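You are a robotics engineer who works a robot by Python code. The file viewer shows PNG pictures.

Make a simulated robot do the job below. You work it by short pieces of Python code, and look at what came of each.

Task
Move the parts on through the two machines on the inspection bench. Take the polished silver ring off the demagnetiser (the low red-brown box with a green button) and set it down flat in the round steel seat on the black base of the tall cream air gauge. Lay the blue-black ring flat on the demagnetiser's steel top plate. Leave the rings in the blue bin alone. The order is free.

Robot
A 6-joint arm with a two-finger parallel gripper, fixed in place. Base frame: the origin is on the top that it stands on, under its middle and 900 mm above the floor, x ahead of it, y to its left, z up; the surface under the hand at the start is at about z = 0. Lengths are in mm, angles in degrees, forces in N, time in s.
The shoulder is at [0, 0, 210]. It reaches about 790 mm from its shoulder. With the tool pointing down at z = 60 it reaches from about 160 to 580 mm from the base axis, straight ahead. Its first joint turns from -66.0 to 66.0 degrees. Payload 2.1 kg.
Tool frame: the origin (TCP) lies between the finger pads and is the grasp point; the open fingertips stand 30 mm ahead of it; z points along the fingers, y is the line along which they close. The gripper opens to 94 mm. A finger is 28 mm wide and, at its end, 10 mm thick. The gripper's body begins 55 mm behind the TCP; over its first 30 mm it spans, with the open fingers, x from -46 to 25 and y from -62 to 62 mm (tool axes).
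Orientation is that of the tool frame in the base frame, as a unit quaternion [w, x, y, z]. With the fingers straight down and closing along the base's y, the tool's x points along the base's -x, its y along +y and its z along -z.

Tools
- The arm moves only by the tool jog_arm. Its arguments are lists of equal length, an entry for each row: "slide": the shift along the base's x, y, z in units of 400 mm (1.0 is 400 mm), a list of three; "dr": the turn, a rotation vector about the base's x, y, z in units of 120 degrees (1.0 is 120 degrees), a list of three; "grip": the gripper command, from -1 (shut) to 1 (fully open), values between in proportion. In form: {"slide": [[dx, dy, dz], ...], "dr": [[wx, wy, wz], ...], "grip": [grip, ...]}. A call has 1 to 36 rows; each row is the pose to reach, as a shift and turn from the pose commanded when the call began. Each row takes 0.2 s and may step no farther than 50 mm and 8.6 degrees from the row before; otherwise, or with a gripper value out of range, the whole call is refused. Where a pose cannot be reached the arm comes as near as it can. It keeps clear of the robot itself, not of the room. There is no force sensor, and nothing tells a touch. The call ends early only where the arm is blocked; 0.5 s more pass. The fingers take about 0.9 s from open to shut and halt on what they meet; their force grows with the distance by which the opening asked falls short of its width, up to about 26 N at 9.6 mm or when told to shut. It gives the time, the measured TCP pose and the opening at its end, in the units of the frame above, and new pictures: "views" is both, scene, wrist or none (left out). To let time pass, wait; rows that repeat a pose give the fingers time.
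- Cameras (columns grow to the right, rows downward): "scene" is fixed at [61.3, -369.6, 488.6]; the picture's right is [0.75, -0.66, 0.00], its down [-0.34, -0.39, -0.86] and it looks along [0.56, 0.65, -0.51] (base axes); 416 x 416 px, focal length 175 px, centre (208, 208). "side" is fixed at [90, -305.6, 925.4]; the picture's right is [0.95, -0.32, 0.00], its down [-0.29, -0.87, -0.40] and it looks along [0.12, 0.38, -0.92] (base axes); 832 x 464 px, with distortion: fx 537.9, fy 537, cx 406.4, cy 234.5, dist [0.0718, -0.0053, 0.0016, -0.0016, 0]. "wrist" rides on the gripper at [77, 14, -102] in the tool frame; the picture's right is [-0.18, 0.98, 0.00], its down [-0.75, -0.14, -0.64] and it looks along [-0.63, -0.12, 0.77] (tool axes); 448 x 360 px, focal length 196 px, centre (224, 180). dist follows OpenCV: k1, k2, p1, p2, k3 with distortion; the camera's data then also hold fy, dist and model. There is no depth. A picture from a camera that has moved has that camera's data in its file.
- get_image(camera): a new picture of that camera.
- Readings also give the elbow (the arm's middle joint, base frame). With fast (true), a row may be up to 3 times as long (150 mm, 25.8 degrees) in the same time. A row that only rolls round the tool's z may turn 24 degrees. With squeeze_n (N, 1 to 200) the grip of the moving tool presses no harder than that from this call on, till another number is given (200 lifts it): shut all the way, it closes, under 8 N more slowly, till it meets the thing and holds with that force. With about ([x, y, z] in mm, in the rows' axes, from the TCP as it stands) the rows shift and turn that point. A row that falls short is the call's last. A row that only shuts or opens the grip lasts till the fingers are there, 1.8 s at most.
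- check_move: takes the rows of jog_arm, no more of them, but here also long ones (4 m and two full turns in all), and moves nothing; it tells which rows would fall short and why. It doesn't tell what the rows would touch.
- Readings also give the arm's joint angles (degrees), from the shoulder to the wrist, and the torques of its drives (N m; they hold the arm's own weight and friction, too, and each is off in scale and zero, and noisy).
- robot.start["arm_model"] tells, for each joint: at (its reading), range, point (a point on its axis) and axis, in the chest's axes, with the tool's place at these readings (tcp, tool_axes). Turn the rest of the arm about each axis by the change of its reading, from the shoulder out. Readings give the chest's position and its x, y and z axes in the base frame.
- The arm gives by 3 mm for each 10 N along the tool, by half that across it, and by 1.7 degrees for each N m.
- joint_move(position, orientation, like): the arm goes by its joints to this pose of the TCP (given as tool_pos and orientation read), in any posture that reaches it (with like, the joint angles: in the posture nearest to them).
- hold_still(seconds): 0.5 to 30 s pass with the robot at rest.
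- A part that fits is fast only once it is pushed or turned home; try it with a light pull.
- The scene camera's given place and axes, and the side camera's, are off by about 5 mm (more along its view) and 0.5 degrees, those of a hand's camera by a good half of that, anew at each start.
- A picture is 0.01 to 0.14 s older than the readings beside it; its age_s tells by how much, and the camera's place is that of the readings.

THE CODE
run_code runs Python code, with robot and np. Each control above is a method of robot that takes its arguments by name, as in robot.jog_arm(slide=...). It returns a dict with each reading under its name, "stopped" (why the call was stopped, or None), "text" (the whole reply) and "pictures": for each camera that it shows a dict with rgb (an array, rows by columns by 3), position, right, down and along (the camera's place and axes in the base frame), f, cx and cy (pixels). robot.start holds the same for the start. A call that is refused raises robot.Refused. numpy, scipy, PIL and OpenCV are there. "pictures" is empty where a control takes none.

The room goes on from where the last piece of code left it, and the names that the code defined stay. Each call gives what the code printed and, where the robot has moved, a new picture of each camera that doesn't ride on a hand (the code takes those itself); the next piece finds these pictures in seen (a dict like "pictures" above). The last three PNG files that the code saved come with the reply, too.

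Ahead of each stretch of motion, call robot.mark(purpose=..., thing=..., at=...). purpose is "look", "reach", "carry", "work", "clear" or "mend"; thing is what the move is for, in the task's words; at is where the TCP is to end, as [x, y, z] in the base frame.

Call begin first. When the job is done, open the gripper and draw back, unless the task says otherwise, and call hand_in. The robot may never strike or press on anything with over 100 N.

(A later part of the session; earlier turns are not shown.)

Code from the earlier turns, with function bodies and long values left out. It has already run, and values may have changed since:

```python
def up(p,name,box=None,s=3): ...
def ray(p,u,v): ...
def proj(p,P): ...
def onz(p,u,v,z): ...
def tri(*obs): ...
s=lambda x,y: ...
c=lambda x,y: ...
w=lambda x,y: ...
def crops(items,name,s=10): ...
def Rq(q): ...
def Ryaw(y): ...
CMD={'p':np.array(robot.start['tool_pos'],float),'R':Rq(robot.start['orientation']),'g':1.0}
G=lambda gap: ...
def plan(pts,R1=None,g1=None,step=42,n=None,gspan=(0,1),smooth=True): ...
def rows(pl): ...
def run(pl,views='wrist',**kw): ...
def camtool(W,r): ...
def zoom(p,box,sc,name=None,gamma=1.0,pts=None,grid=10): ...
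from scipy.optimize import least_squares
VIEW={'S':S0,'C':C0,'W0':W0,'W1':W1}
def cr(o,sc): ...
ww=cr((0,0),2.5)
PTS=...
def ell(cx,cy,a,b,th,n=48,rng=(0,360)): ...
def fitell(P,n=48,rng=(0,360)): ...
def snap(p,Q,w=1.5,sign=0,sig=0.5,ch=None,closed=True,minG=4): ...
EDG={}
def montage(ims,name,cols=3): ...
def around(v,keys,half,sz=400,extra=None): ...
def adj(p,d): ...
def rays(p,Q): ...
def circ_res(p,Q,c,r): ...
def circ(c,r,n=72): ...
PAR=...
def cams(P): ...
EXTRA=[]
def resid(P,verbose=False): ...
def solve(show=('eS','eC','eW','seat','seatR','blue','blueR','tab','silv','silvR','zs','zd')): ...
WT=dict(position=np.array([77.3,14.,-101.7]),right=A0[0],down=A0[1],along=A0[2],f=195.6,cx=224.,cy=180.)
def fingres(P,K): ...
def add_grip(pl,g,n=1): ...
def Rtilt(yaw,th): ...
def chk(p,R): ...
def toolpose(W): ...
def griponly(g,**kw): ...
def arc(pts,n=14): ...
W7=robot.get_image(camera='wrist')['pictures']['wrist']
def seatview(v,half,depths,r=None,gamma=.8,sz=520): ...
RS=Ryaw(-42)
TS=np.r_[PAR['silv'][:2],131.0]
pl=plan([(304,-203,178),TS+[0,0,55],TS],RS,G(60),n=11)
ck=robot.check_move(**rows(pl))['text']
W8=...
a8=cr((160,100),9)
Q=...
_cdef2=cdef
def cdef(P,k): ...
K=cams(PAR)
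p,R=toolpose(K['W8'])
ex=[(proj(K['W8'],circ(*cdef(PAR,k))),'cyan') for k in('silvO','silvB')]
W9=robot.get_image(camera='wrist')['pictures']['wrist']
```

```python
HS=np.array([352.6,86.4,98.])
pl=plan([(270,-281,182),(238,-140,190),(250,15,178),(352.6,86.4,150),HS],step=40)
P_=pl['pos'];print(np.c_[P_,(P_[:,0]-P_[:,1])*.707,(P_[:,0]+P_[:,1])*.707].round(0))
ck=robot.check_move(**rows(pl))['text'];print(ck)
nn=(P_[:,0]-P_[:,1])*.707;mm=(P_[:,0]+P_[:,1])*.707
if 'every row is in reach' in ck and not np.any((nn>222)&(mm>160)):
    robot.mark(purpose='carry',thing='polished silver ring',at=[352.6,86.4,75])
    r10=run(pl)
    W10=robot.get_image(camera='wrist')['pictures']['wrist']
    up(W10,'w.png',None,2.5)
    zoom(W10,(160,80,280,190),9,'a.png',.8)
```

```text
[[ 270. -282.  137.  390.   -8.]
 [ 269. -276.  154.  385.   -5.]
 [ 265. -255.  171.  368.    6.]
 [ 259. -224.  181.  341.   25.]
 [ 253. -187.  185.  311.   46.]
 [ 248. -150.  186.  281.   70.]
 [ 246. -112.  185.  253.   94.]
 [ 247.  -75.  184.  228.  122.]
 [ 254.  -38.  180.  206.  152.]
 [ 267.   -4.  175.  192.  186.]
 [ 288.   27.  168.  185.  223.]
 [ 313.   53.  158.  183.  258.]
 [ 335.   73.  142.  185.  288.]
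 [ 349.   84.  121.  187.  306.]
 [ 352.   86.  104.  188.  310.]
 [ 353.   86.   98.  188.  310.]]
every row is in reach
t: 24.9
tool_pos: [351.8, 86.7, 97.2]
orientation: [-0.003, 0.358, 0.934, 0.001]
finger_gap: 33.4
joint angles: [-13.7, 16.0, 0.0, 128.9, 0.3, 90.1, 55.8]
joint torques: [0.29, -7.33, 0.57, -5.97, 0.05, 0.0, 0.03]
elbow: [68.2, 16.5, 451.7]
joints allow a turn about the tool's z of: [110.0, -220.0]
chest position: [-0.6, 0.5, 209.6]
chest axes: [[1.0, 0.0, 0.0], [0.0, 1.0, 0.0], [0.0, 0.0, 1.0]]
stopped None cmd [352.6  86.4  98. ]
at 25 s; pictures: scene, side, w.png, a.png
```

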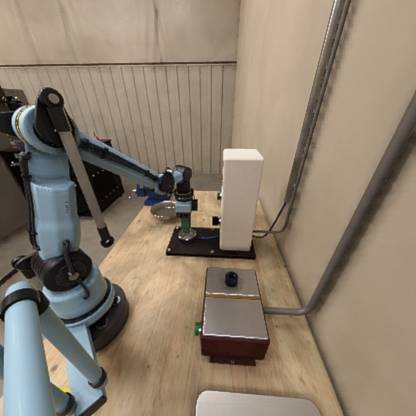

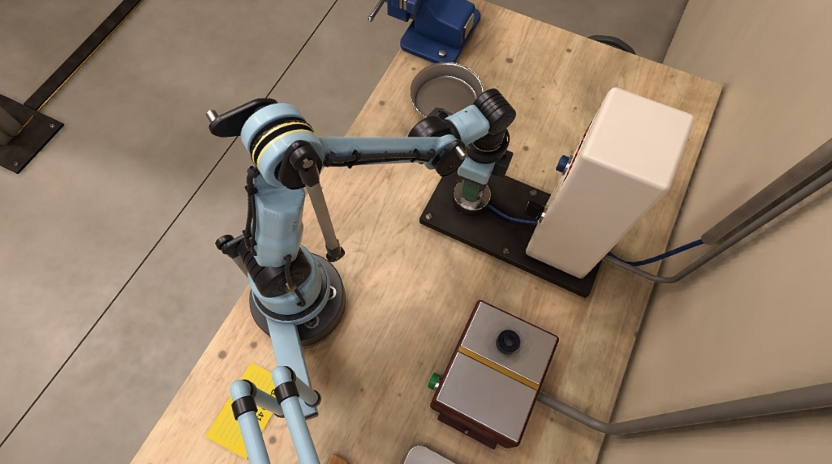

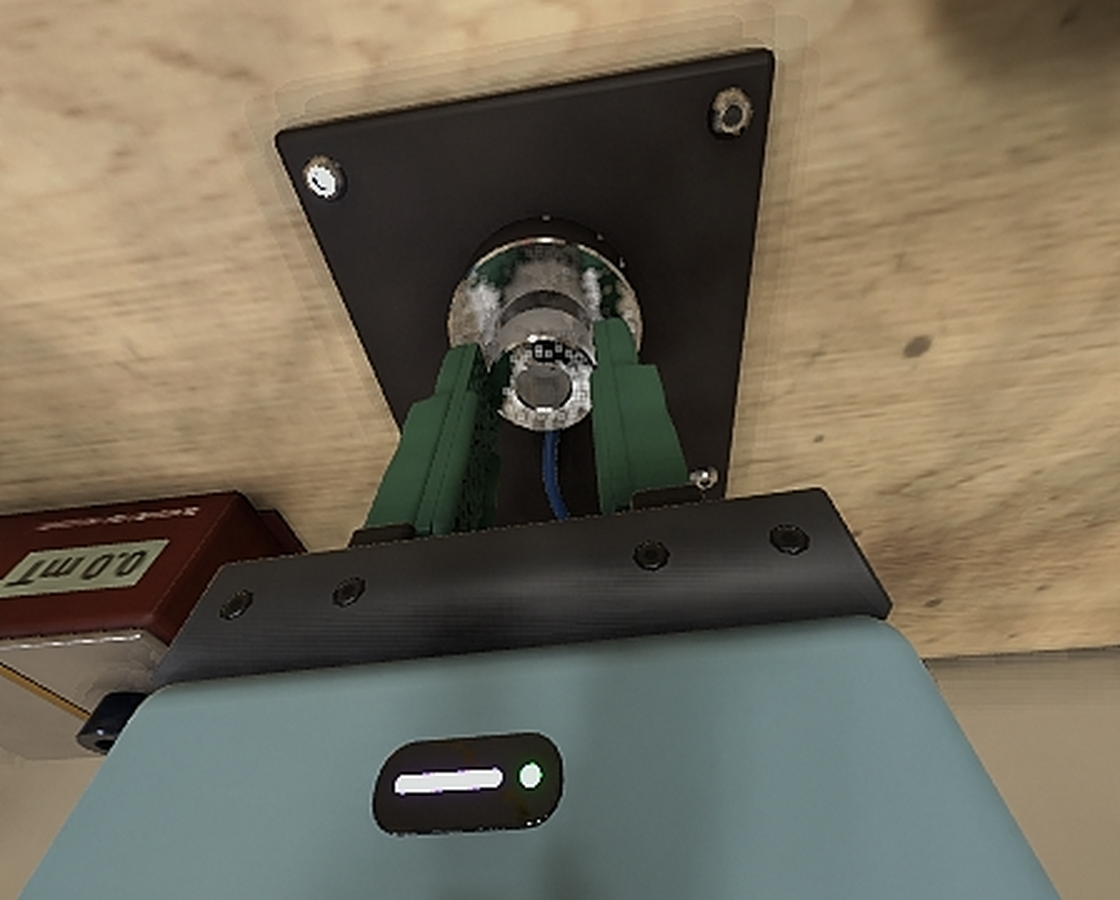

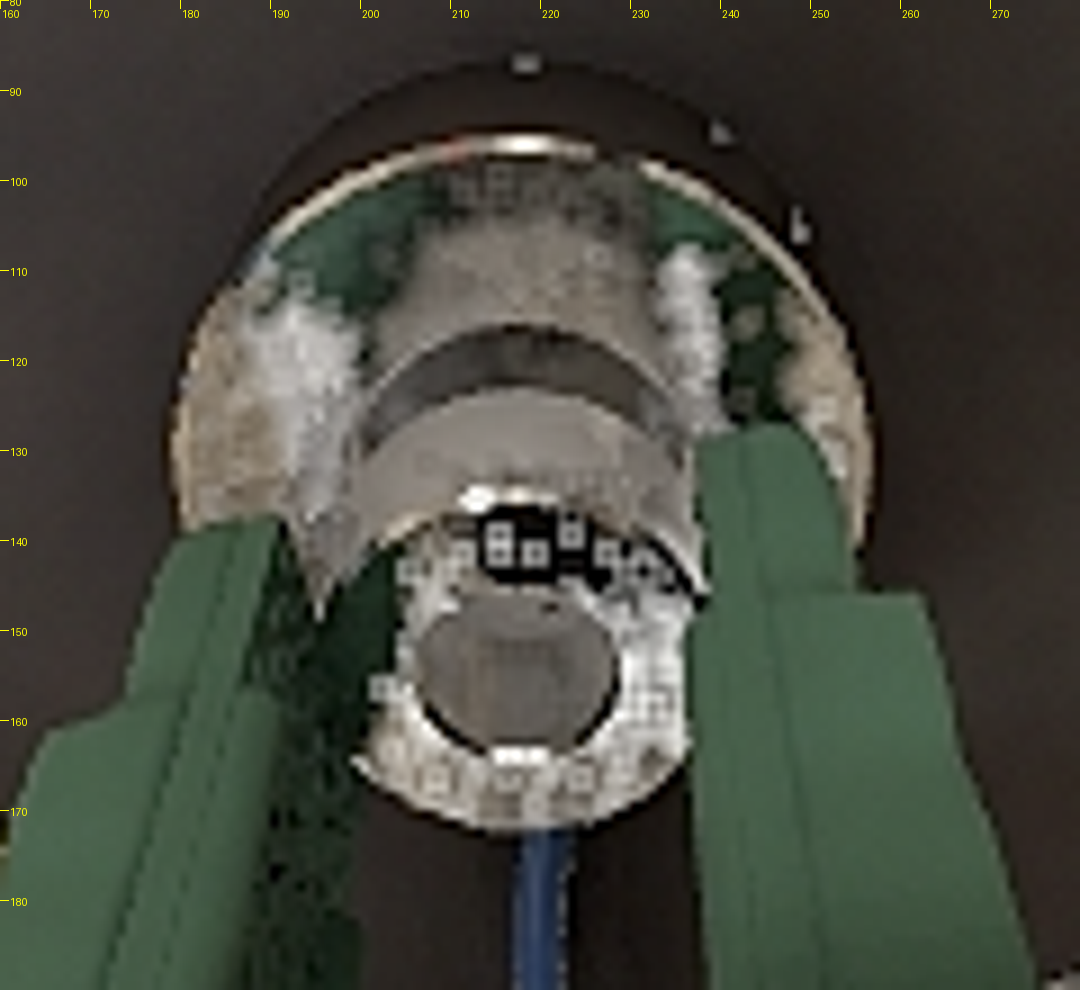

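```python
VIEW['W10']=W10;PAR['nW10']=np.zeros(6);a10=cr((160,80),9)
EDG['seatO','W10']=snap(W10,arc([a10(*q) for q in [(180,515),(171,440),(190,350),(240,270),(320,195),(420,148),(520,134),(630,155),(730,205),(810,280),(860,370),(875,450),(866,520)]],40),sign=-1,closed=False)
EDG['seatI','W10']=snap(W10,arc([a10(*q) for q in [(362,425),(400,372),(460,335),(520,325),(585,338),(640,375),(675,420)]],16),sign=1,closed=False)
EDG['hB','W10']=snap(W10,arc([a10(*q) for q in [(368,462),(410,420),(465,393),(520,385),(580,395),(630,420),(672,462)]],16),sign=-1,closed=False)
EDG['hO','W10']=np.vstack([snap(W10,arc([a10(*q) for q in [(372,780),(430,815),(515,830),(600,816),(670,772)]],14),sign=-1,closed=False),[a10(520,486),a10(420,508),a10(620,510)]])
PAR['held']=np.array([353.,86.4,55.])
_cdef3=cdef
def cdef(P,k):
    if k=='hB':return P['held'],P['silvR'][0]
    if k=='hO':return P['held']+[0,0,P['silv'][2]-P['zd'][0]],P['silvR'][0]
    return _cdef3(P,k)
def dot(p,u,v,r=3):
    I=np.asarray(p['rgb']).astype(float).mean(2);u0,v0=int(u),int(v);A=I[v0-r:v0+r+1,u0-r:u0+r+1];w=np.clip(np.percentile(A,70)-A-5,0,None);yy,xx=np.mgrid[v0-r:v0+r+1,u0-r:u0+r+1]+.5
    return (float((w*xx).sum()/w.sum()),float((w*yy).sum()/w.sum()))
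PTS['sA']['W10']=ww(322,181);PTS['sB']['W10']=ww(733,116);PTS['k1']['W10']=dot(W10,917/2.5,346/2.5,8);PTS['k2']['W10']=dot(W10,819/2.5,439/2.5,3)
def heldtie(P,K):
    p8,R8=tp(P,K['W8']);p,R=tp(P,K['W10'])
    return (R8.T@(np.r_[P['silv'][:2],P['zd']]-p8)-R.T@(P['held']-p))/.4
def tp(P,W):
    cam=adj(WT,P['eW']+P['nT']);At=np.stack([cam['right'],cam['down'],cam['along']],1);Ab=np.stack([W['right'],W['down'],W['along']],1);R=Ab@At.T;return W['position']-R@cam['position'],R
EXTRA[:]=[fingres,heldtie,lambda P,K:(P['silvR'][0]-16.85)/.12]
solve(('eW','seat','seatR','held','silvR','tab','zd','nW10'))
K=cams(PAR);p,R=toolpose(K['W10']);print('tool',p.round(2),'ring in tool',(R.T@(PAR['held']-p)).round(2))
print('seat - ring',(PAR['seat']-PAR['held']).round(2),'in tool',(R.T@(PAR['seat']-PAR['held'])).round(2));print(R.round(4))
ex=[(proj(K['W10'],circ(*cdef(PAR,k))),'cyan') for k in('seatO','seatI')]+[(proj(K['W10'],circ(*cdef(PAR,k))),'yellow') for k in('hB','hO')]
around('W10',['seatO','seatI','hB','hO'],55,1000,ex).save('k.png')
```

```text
sA W2 [-0.01 -0.85]
sC C [-0.92  0.34]
sD W2 [0.97 0.91]
d5 C [ 0.37 -0.95]
seatO W1 46 0.07 0.42
seatI W1 44 -0.36 0.38
seatO W0 48 0.03 0.41
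seatI W0 48 0.25 0.28
seatO S 48 -0.03 0.21
blueO W1 46 -0.03 0.13
blueB W1 12 0.07 0.11
blueO S 48 0.15 0.13
silvO S 48 0.13 0.25
b2O W2 25 -0.02 0.23
b2B W2 12 -0.03 0.18
seatO W2 44 0.0 0.79
b2O W3 48 0.02 0.31
silvO W5 11 0.05 0.19
silvB W5 8 -0.03 0.16
silvI W5 10 -0.35 0.38
silvI S 48 0.11 0.14
silvO W8 16 -0.1 0.34
silvB W8 14 0.04 0.14
silvI W8 15 0.18 0.47
b3O W7 48 -0.05 0.35
b3O W8 29 -0.03 0.19
b3B W8 12 0.06 0.11
seatO W10 39 -0.02 0.32
seatI W10 16 0.16 0.31
hB W10 15 0.04 0.14
hO W10 17 -0.09 0.24
cost 159.20561852339216
eW [ 4.83  0.84 -2.68  0.    0.17  0.14] +- [0.44 0.57 0.96 0.11 0.11 0.09]
seat [353.9   86.4   43.18] +- [0.66 0.59 1.01]
seatR [34.14 17.68] +- [0.1 0.1]
held [353.88  86.6   55.84] +- [0.67 0.64 1.15]
silvR [16.88  8.69] +- [0.08 0.08]
tab [-1.6] +- [1.01]
zd [87.43] +- [1.07]
nW10 [-0.94 -0.18 -0.21  0.04 -0.08 -0.01] +- [0.52 0.42 0.46 0.09 0.1  0.09]
tool [353.29  87.3   97.48] ring in tool [-1.02 -0.25 41.63]
seat - ring [  0.02  -0.21 -12.67] in tool [-0.19 -0.18 12.67]
[[-7.422e-01  6.702e-01 -1.000e-04]
 [ 6.702e-01  7.422e-01  4.300e-03]
 [ 3.000e-03  3.100e-03 -1.000e+00]]
at 25 s; pictures: k.png
```

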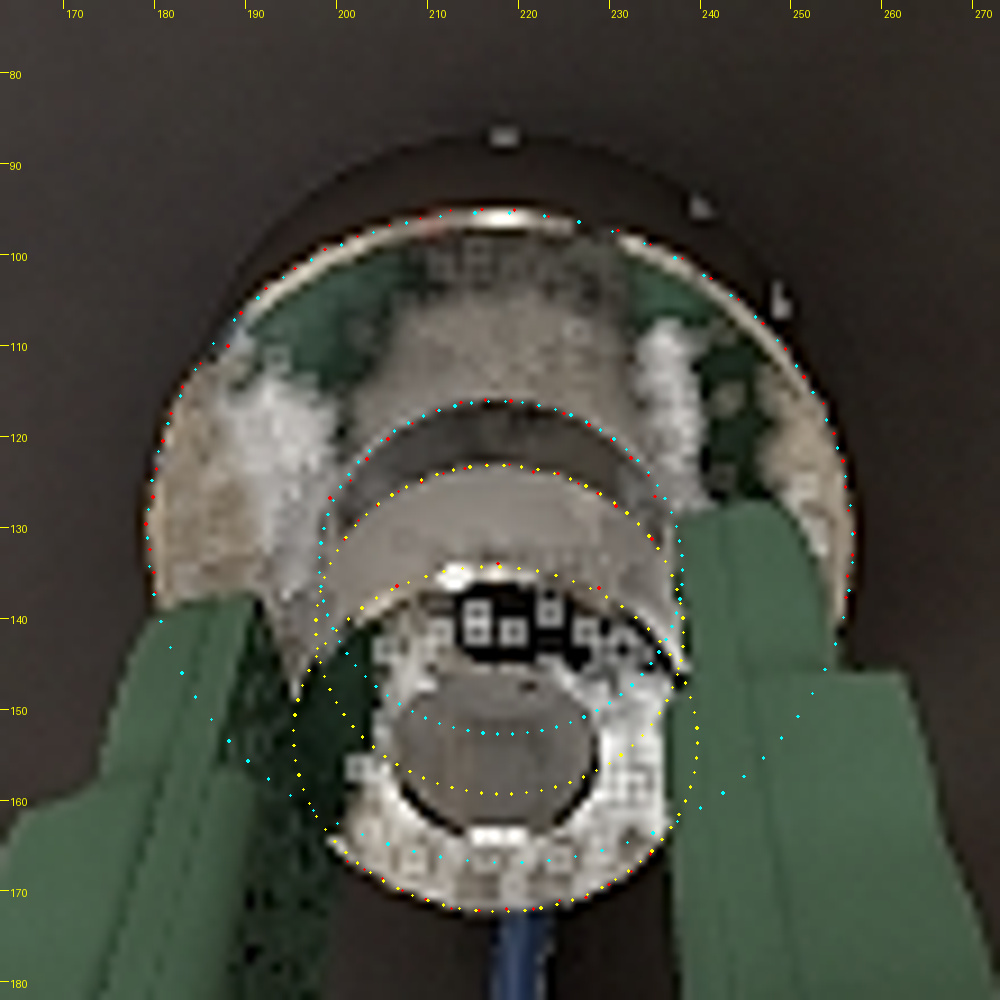

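```python
pl=plan([CMD['p']+[0,-0.2,-17]],n=5)
robot.mark(purpose='carry',thing='polished silver ring',at=[352.6,86.2,74.5])
r11=run(pl)
W11=robot.get_image(camera='wrist')['pictures']['wrist']
def rel(W,dz):
    # predicted seat and ring for a hand that sank dz with the ring fixed in it
    cam=dict(K['W10']);cam['position']=K['W10']['position']+[0,-0.2,-dz]
    return cam,[(proj(cam,circ(*cdef(PAR,k))),'cyan') for k in('seatO',)]+[(proj(K['W10'],circ(*cdef(PAR,k),n=36)),'yellow') for k in('hO',)]
cam,ex=rel(W11,17)
montage([zoom(W11,(165,90,275,190),7,gamma=.8),zoom(W11,(165,90,275,190),7,gamma=.8,pts=ex)],'k.png')
print(proj(cam,[np.r_[PAR['sA'],PAR['zs']],np.r_[PAR['sB'],PAR['zs']]])*2.5)
up(W11,'w.png',None,2.5)
```

```text
t: 26.2
tool_pos: [352.2, 86.7, 79.5]
orientation: [-0.003, 0.358, 0.934, 0.001]
finger_gap: 33.4
joint angles: [-13.7, 18.8, 0.0, 133.0, 0.2, 90.1, 55.7]
joint torques: [1.1, -7.21, 0.51, -5.37, 0.12, 0.01, 0.0]
elbow: [76.1, 22.4, 447.3]
joints allow a turn about the tool's z of: [110.0, -220.0]
chest position: [-0.6, 0.5, 209.6]
chest axes: [[1.0, 0.0, 0.0], [0.0, 1.0, 0.0], [0.0, 0.0, 1.0]]
stopped None cmd [352.6  86.2  81. ]
[[301.28045599 192.77921935]
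 [750.23195246 121.63435233]]
at 26 s; pictures: scene, side, k.png, w.png
```

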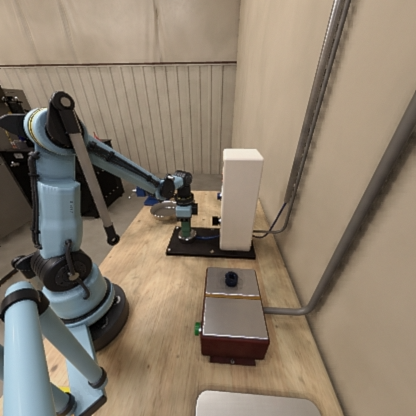

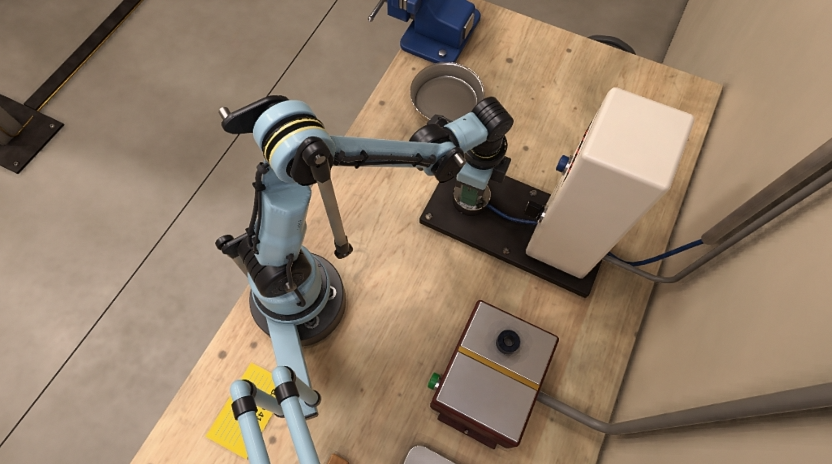

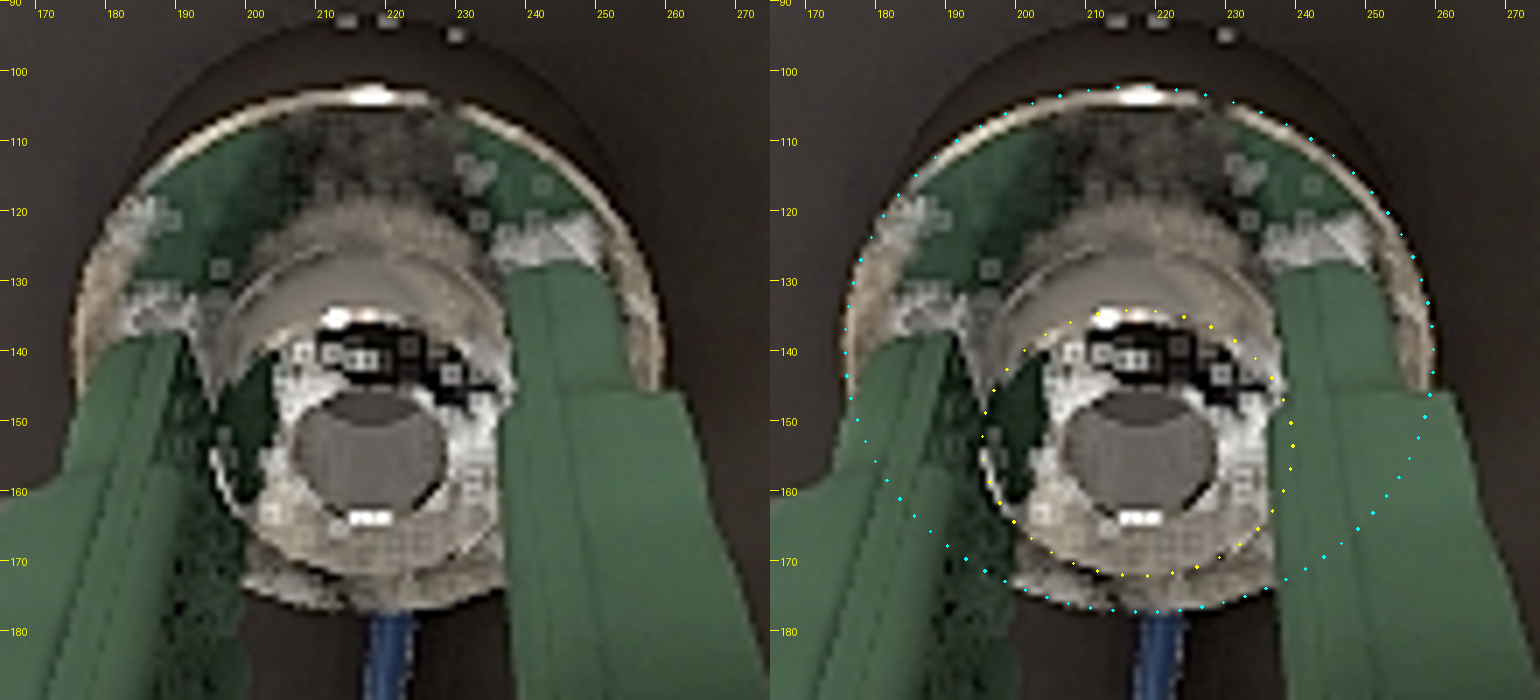

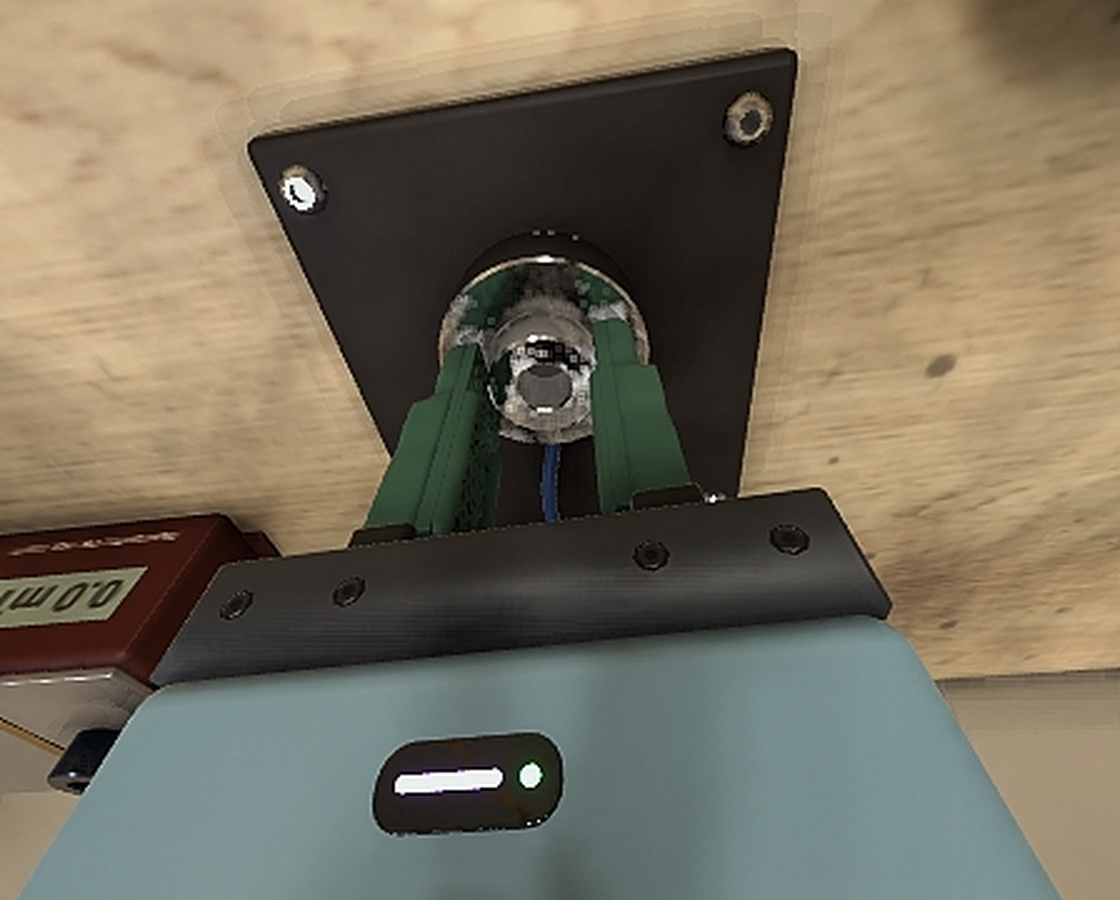

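```python
pl=plan([CMD['p']+[0,0,-6.5]],n=3)
robot.mark(purpose='carry',thing='polished silver ring',at=pl['pos'][-1].round(1).tolist())
r12=run(pl)
W12=robot.get_image(camera='wrist')['pictures']['wrist']
ok=abs(r12['tool_pos'][2]-(79.5-6.5))<2 and r12['stopped'] is None
if ok:
    robot.mark(purpose='clear',thing='polished silver ring',at=CMD['p'].round(1).tolist())
    r13=griponly(G(60))
W13=robot.get_image(camera='wrist')['pictures']['wrist']
cam,ex=rel(W12,23.5)
montage([zoom(W12,(165,90,275,190),7,gamma=.8,pts=ex),zoom(W13,(165,90,275,190),7,gamma=.8,pts=ex)],'k.png')
zoom(W13,(165,90,275,190),10,'a.png',gamma=.8)
```

```text
t: 27.0
tool_pos: [352.2, 86.4, 76.0]
orientation: [-0.002, 0.358, 0.934, 0.0]
finger_gap: 33.4
joint angles: [-13.7, 19.5, 0.0, 134.0, 0.2, 90.1, 55.7]
joint torques: [0.69, -6.77, 0.63, -3.7, -0.09, -0.25, 0.11]
elbow: [81.1, 20.9, 446.1]
joints allow a turn about the tool's z of: [110.0, -220.0]
chest position: [-0.6, 0.5, 209.6]
chest axes: [[1.0, 0.0, 0.0001], [0.0, 1.0, 0.0], [-0.0001, 0.0, 1.0]]
stopped None cmd [352.6  86.2  74.5]
at 27 s; pictures: scene, side, k.png, a.png
```

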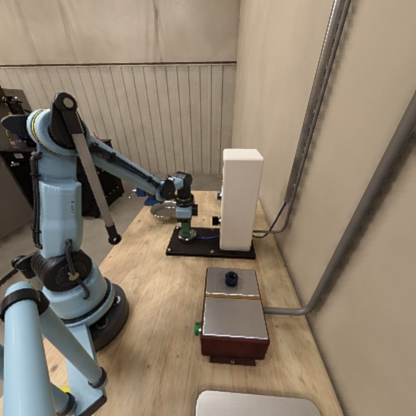

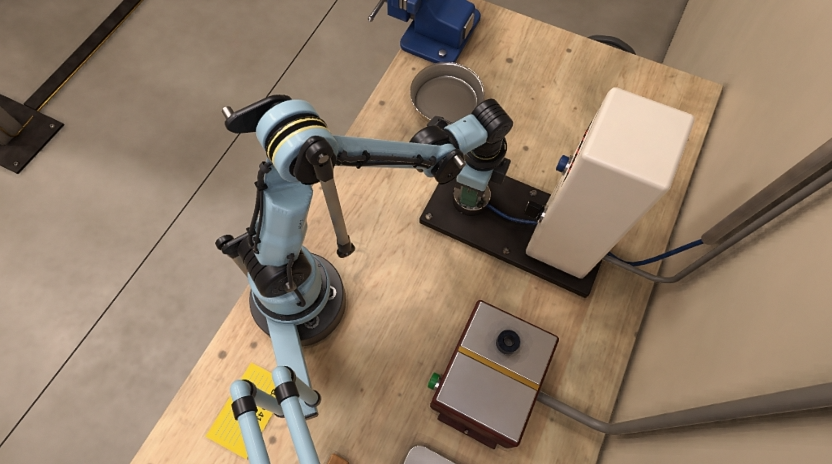

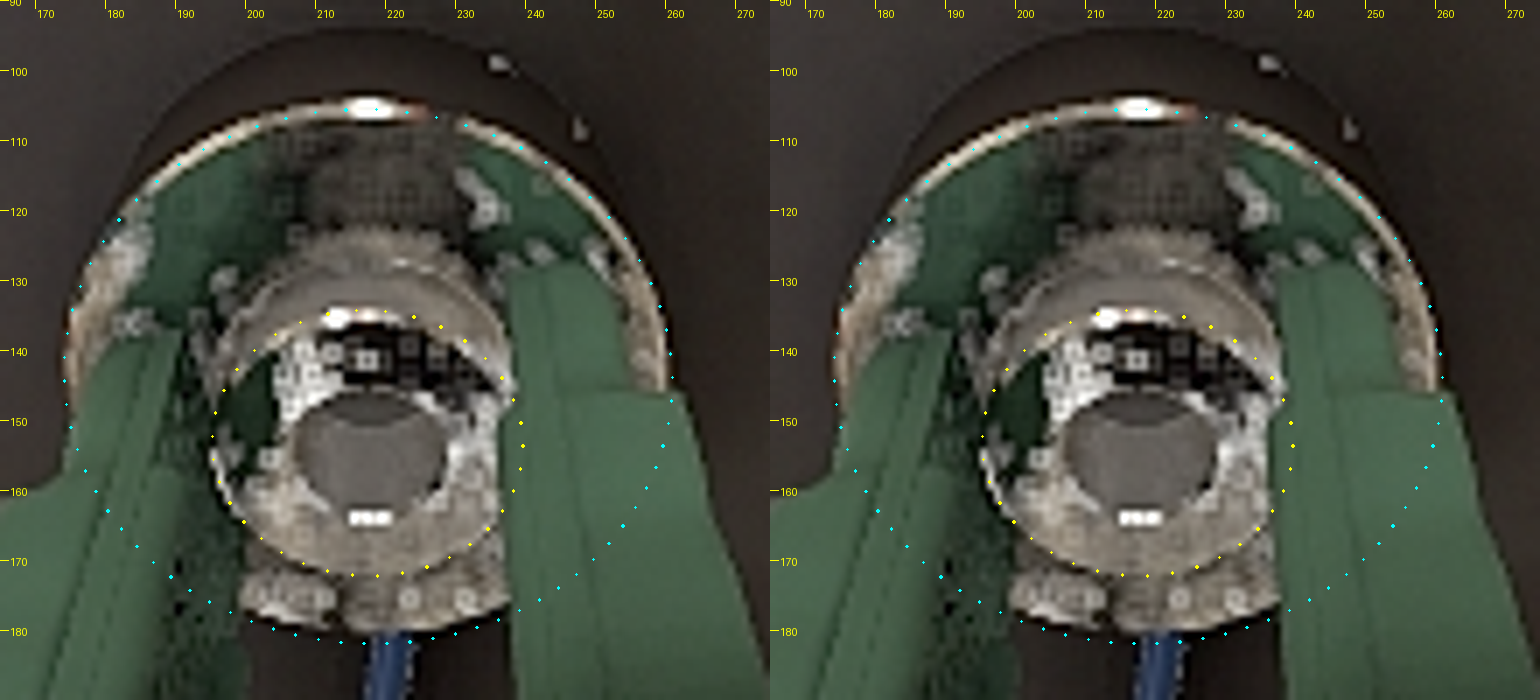

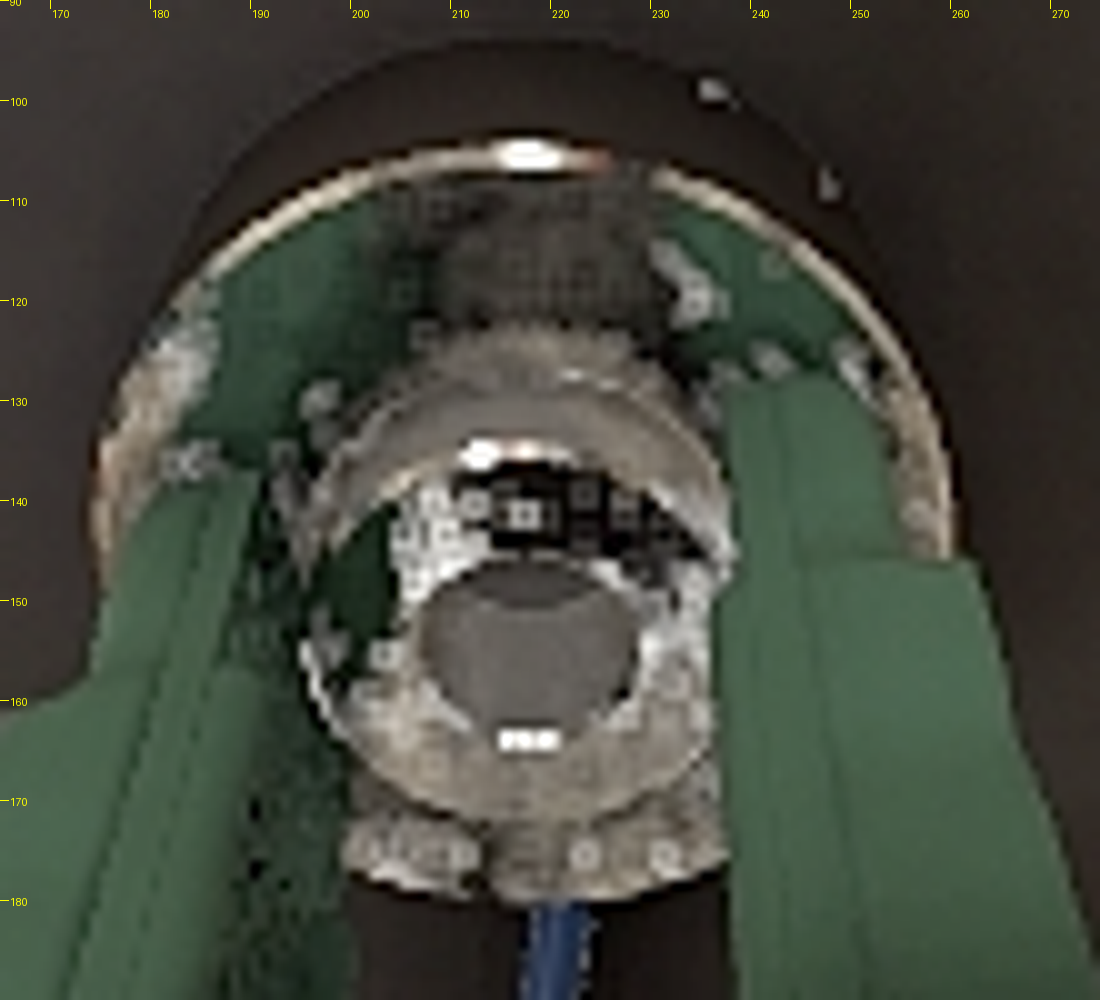

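```python
def fitcam(W,cam0,extra_pts=None):
    P=proj(cam0,circ(PAR['seat'],PAR['seatR'][0],120))
    top=P[(P[:,1]<143)]; top=top[np.argsort(np.arctan2(top[:,0]-217,150-top[:,1]))]
    bot=P[(P[:,1]>165)&(P[:,0]>202)&(P[:,0]<235)]; bot=bot[np.argsort(bot[:,0])]
    Q=np.vstack([snap(W,top,w=2.5,sign=-1,closed=False),snap(W,bot,w=3,sign=0,closed=False,minG=15)])
    def f(d):
        c=dict(cam0);c['position']=cam0['position']+d;return circ_res(c,Q,PAR['seat'],PAR['seatR'][0])
    o=least_squares(f,np.zeros(3),loss='soft_l1',f_scale=.4);return o.x,np.std(o.fun),Q
for W,dz in((W11,17),(W12,21)):
    cam,_=rel(W,dz);d,sd,Q=fitcam(W,cam)
    print(dz,d.round(2),round(sd,2),'ring bottom below rim',round(dz-d[2]-12.67,2))
# seat depth from the floor's edge in earlier pictures
for v,pts in (('W1',[(330.5,179.5),(336,180),(342,179),(348,175.5),(353,171),(356.5,165)]),('W2',[(381,228.5),(388,227),(396,224),(403,219.5),(408,215)]),('S',[(464.5,191),(468,189.2),(471,188.8),(475,189.5),(478.5,192)])):
    for rr in (17.2,17.7):
        o=least_squares(lambda d:circ_res(K[v],np.array(pts),PAR['seat']-[0,0,d[0]],rr),[10.]);print(v,rr,o.x.round(1),o.fun.round(2))
```

```text
17 [0.06 0.23 0.09] 0.21 ring bottom below rim 4.24
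21 [0.05 0.17 0.06] 0.51 ring bottom below rim 8.27
W1 17.2 [13.8] [-0.25 -0.22 -0.39  0.22  0.39  0.09]
W1 17.7 [14.4] [-0.12 -0.22 -0.45  0.14  0.35  0.22]
W2 17.2 [11.8] [-1.4  -0.87 -0.32  0.64  1.36]
W2 17.7 [12.1] [-1.35 -0.88 -0.36  0.62  1.39]
S 17.2 [13.1] [-0.18  0.02  0.07 -0.02  0.04]
S 17.7 [14.1] [-0.08  0.02  0.04 -0.06  0.05]
at 27 s; pictures: none, as the robot has not moved
```

```python
robot.mark(purpose='clear',thing='polished silver ring',at=(CMD['p']+[0,0,2.2]).round(1).tolist())
pl=plan([CMD['p']+[0,0,2.2]],g1=G(58),n=1)
r13=run(pl)
W13=robot.get_image(camera='wrist')['pictures']['wrist']
cam,ex=rel(W13,21)
montage([zoom(W12,(165,90,275,190),7,gamma=.8,pts=ex),zoom(W13,(165,90,275,190),7,gamma=.8,pts=ex)],'k.png')
zoom(W13,(165,90,275,190),10,'a.png',gamma=.8)
```

```text
t: 27.8
tool_pos: [352.3, 86.5, 76.0]
orientation: [-0.002, 0.358, 0.934, 0.0]
finger_gap: 58.3
joint angles: [-13.7, 19.5, 0.0, 134.0, 0.1, 90.1, 55.7]
joint torques: [0.71, -7.69, 0.24, -5.45, 0.07, 0.02, 0.04]
elbow: [81.1, 20.9, 446.1]
joints allow a turn about the tool's z of: [110.0, -220.0]
chest position: [-0.6, 0.5, 209.6]
chest axes: [[1.0, 0.0, 0.0], [0.0, 1.0, 0.0], [0.0, 0.0, 1.0]]
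stopped None cmd [352.6  86.2  76.7]
at 28 s; pictures: scene, side, k.png, a.png
```

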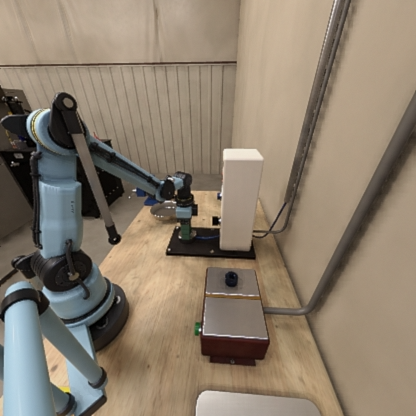

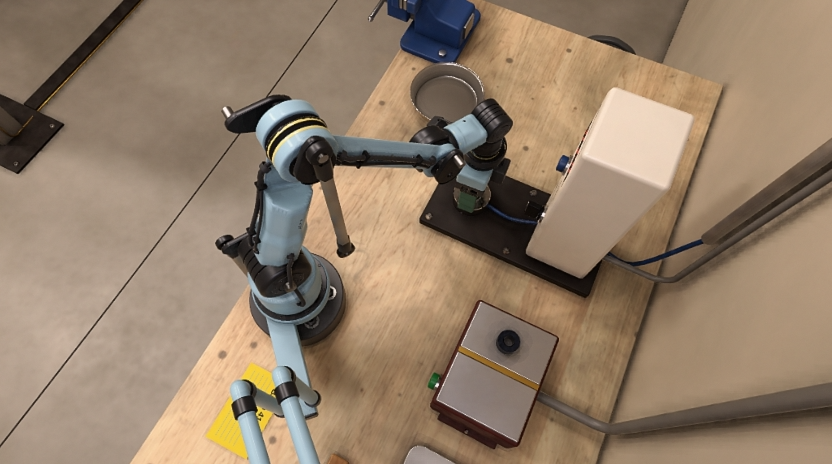

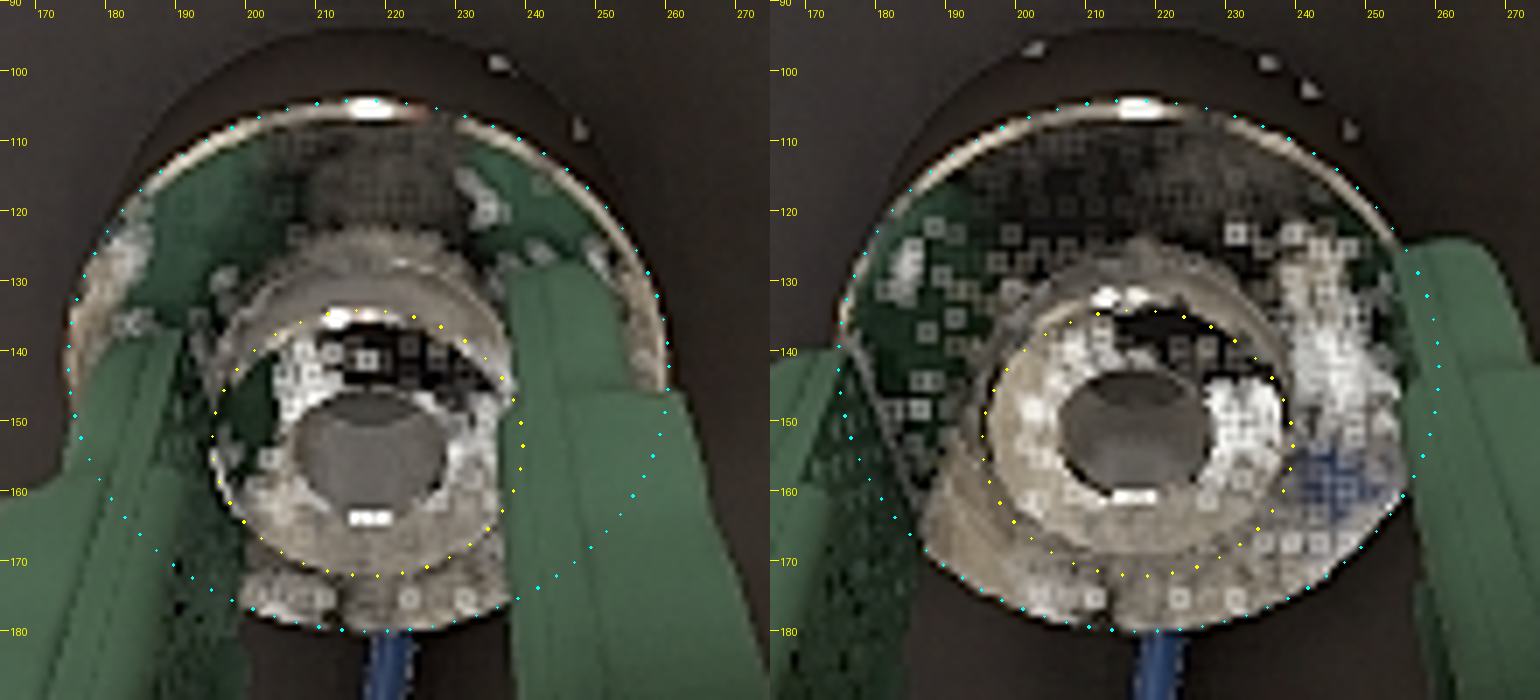

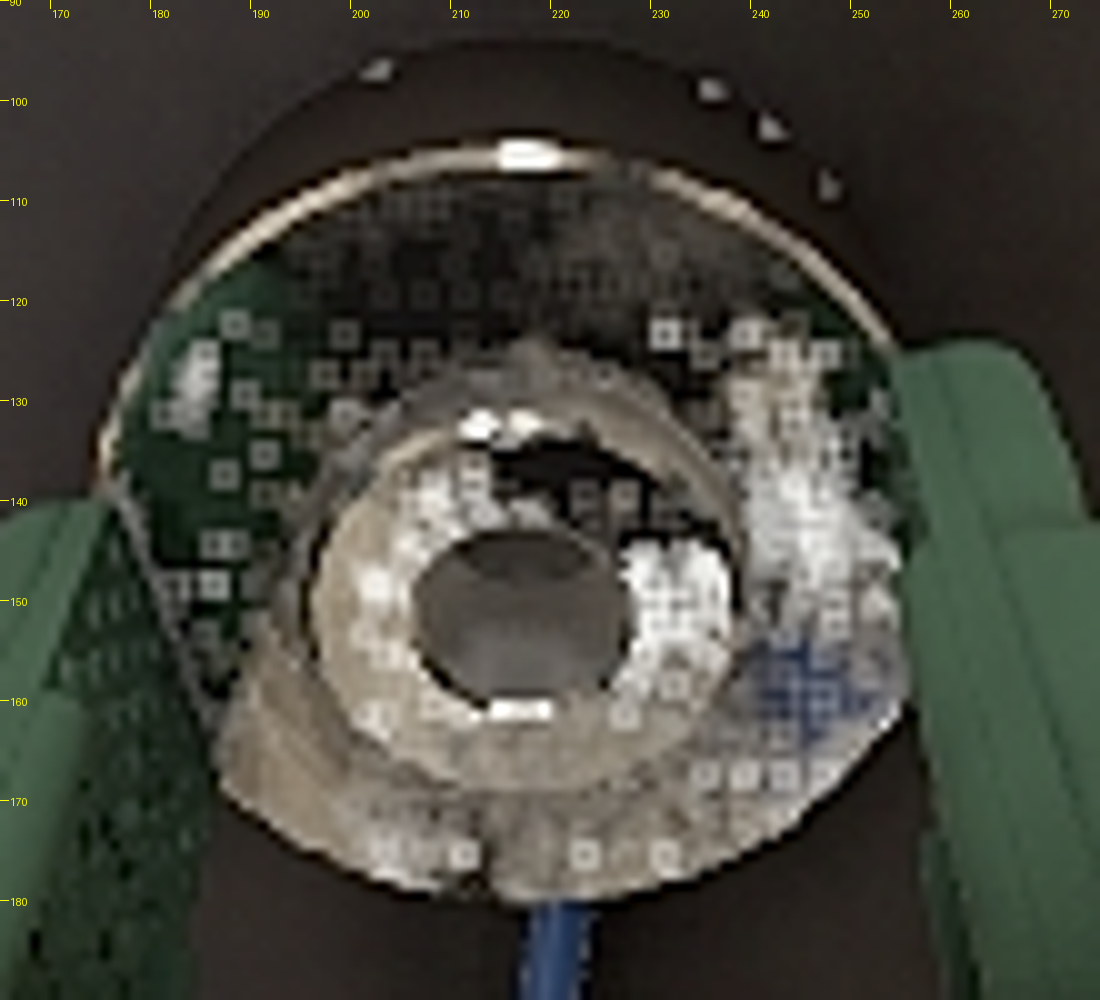

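```python
cam,_=rel(W13,21);d,sd,Q=fitcam(W13,cam);cam['position']=cam['position']+d
z13=cr((165,90),10)
Q=np.array([z13(*q) for q in [(310,600),(325,520),(375,460),(450,420),(520,410),(600,425),(680,475),(725,540),(738,610),(715,690),(650,760),(530,793),(420,770),(350,710)]])
o=least_squares(lambda c:circ_res(cam,Q,c,PAR['silvR'][0]),PAR['seat']+[0,0,6]);print('free fit: top minus seat',(o.x-PAR['seat']).round(2),o.fun.std().round(2))
o=least_squares(lambda c:circ_res(cam,Q,PAR['seat']+[0,0,c[0]],PAR['silvR'][0]),[6.]);print('centred: stands out',o.x.round(2),'depth',(19.1-o.x).round(2),o.fun.std().round(2))
if 19.1-o.x[0]>11.5:
    E=np.array([315,105,200.])
    pl=plan([CMD['p']+[0,0,70],E],g1=1.0,step=32,gspan=(.15,.9))
    print(robot.check_move(**rows(pl))['text'])
    robot.mark(purpose='clear',thing='polished silver ring',at=E.tolist())
    r14=run(pl)
    W14=robot.get_image(camera='wrist')['pictures']['wrist']
    S14=robot.get_image(camera='side')['pictures']['side'];C14=robot.get_image(camera='scene')['pictures']['scene']
    up(W14,'w.png',None,2.5)
    montage([zoom(S14,(440,165,505,230),8,gamma=.8),zoom(C14,(165,215,210,260),11.5,gamma=.8),zoom(S14,(475,308,540,373),8,gamma=.8),zoom(C14,(208,257,253,302),11.5,gamma=.8)],'k.png',2)
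```

```text
free fit: top minus seat [-0.26  0.34  6.71] 0.26
centred: stands out [5.99] depth [13.11] 0.26
every row is in reach
t: 29.3
tool_pos: [314.7, 106.9, 199.4]
orientation: [-0.001, 0.358, 0.934, 0.0]
finger_gap: 93.7
joint angles: [-18.5, -2.1, 0.0, 104.8, 0.1, 90.0, 60.5]
joint torques: [0.71, -5.21, 0.23, -6.05, 0.14, 0.1, 0.04]
elbow: [-8.0, -4.2, 459.2]
joints allow a turn about the tool's z of: [110.0, -230.0]
chest position: [-0.6, 0.5, 209.6]
chest axes: [[1.0, 0.0, 0.0], [0.0, 1.0, 0.0], [0.0, 0.0, 1.0]]
stopped None cmd [315. 105. 200.]
at 29 s; pictures: scene, side, w.png, k.png
```

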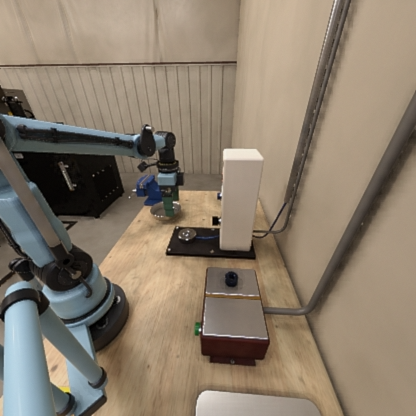

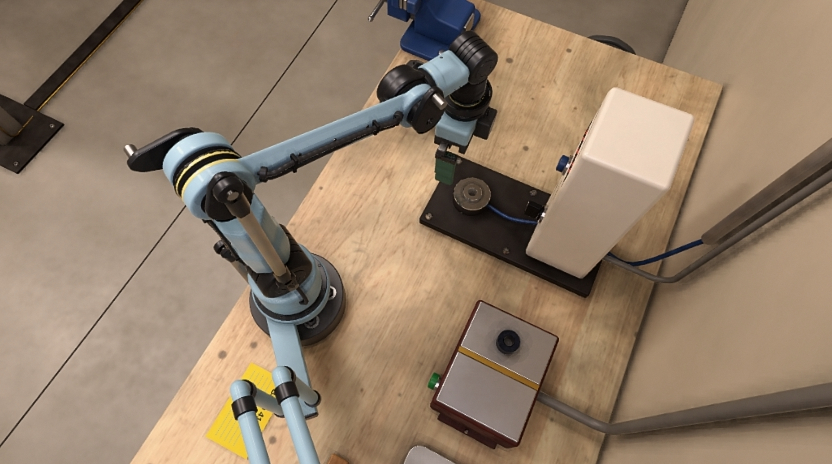

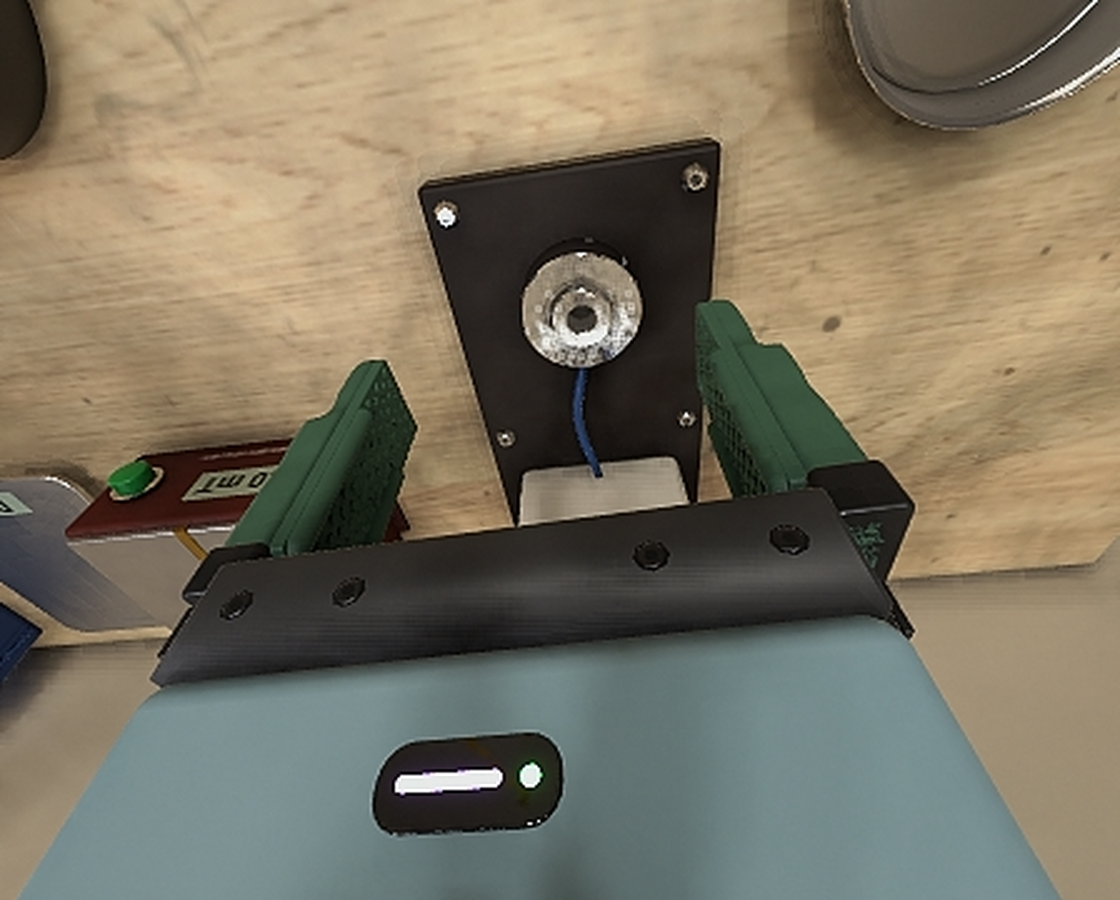

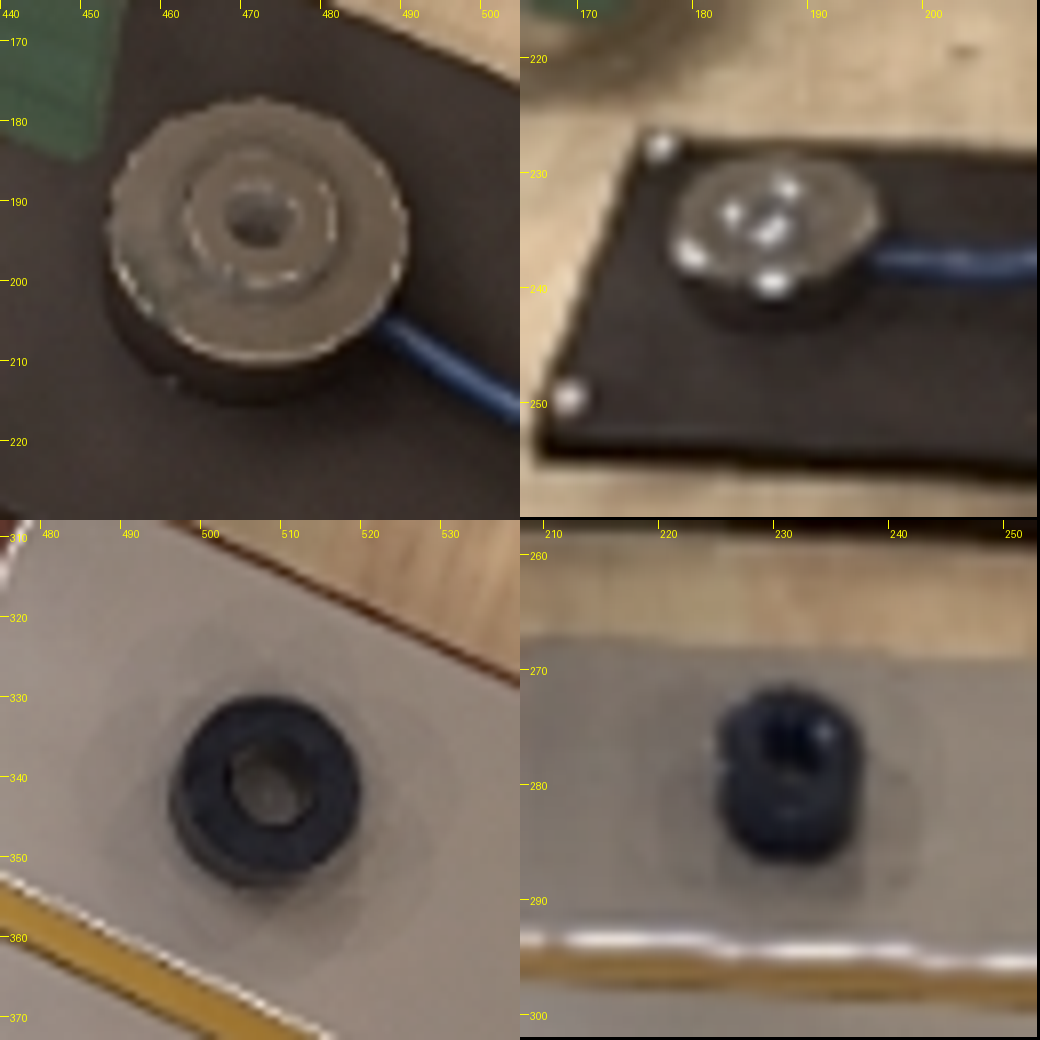

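Request:
hand_in()

```text
Handed in.
```

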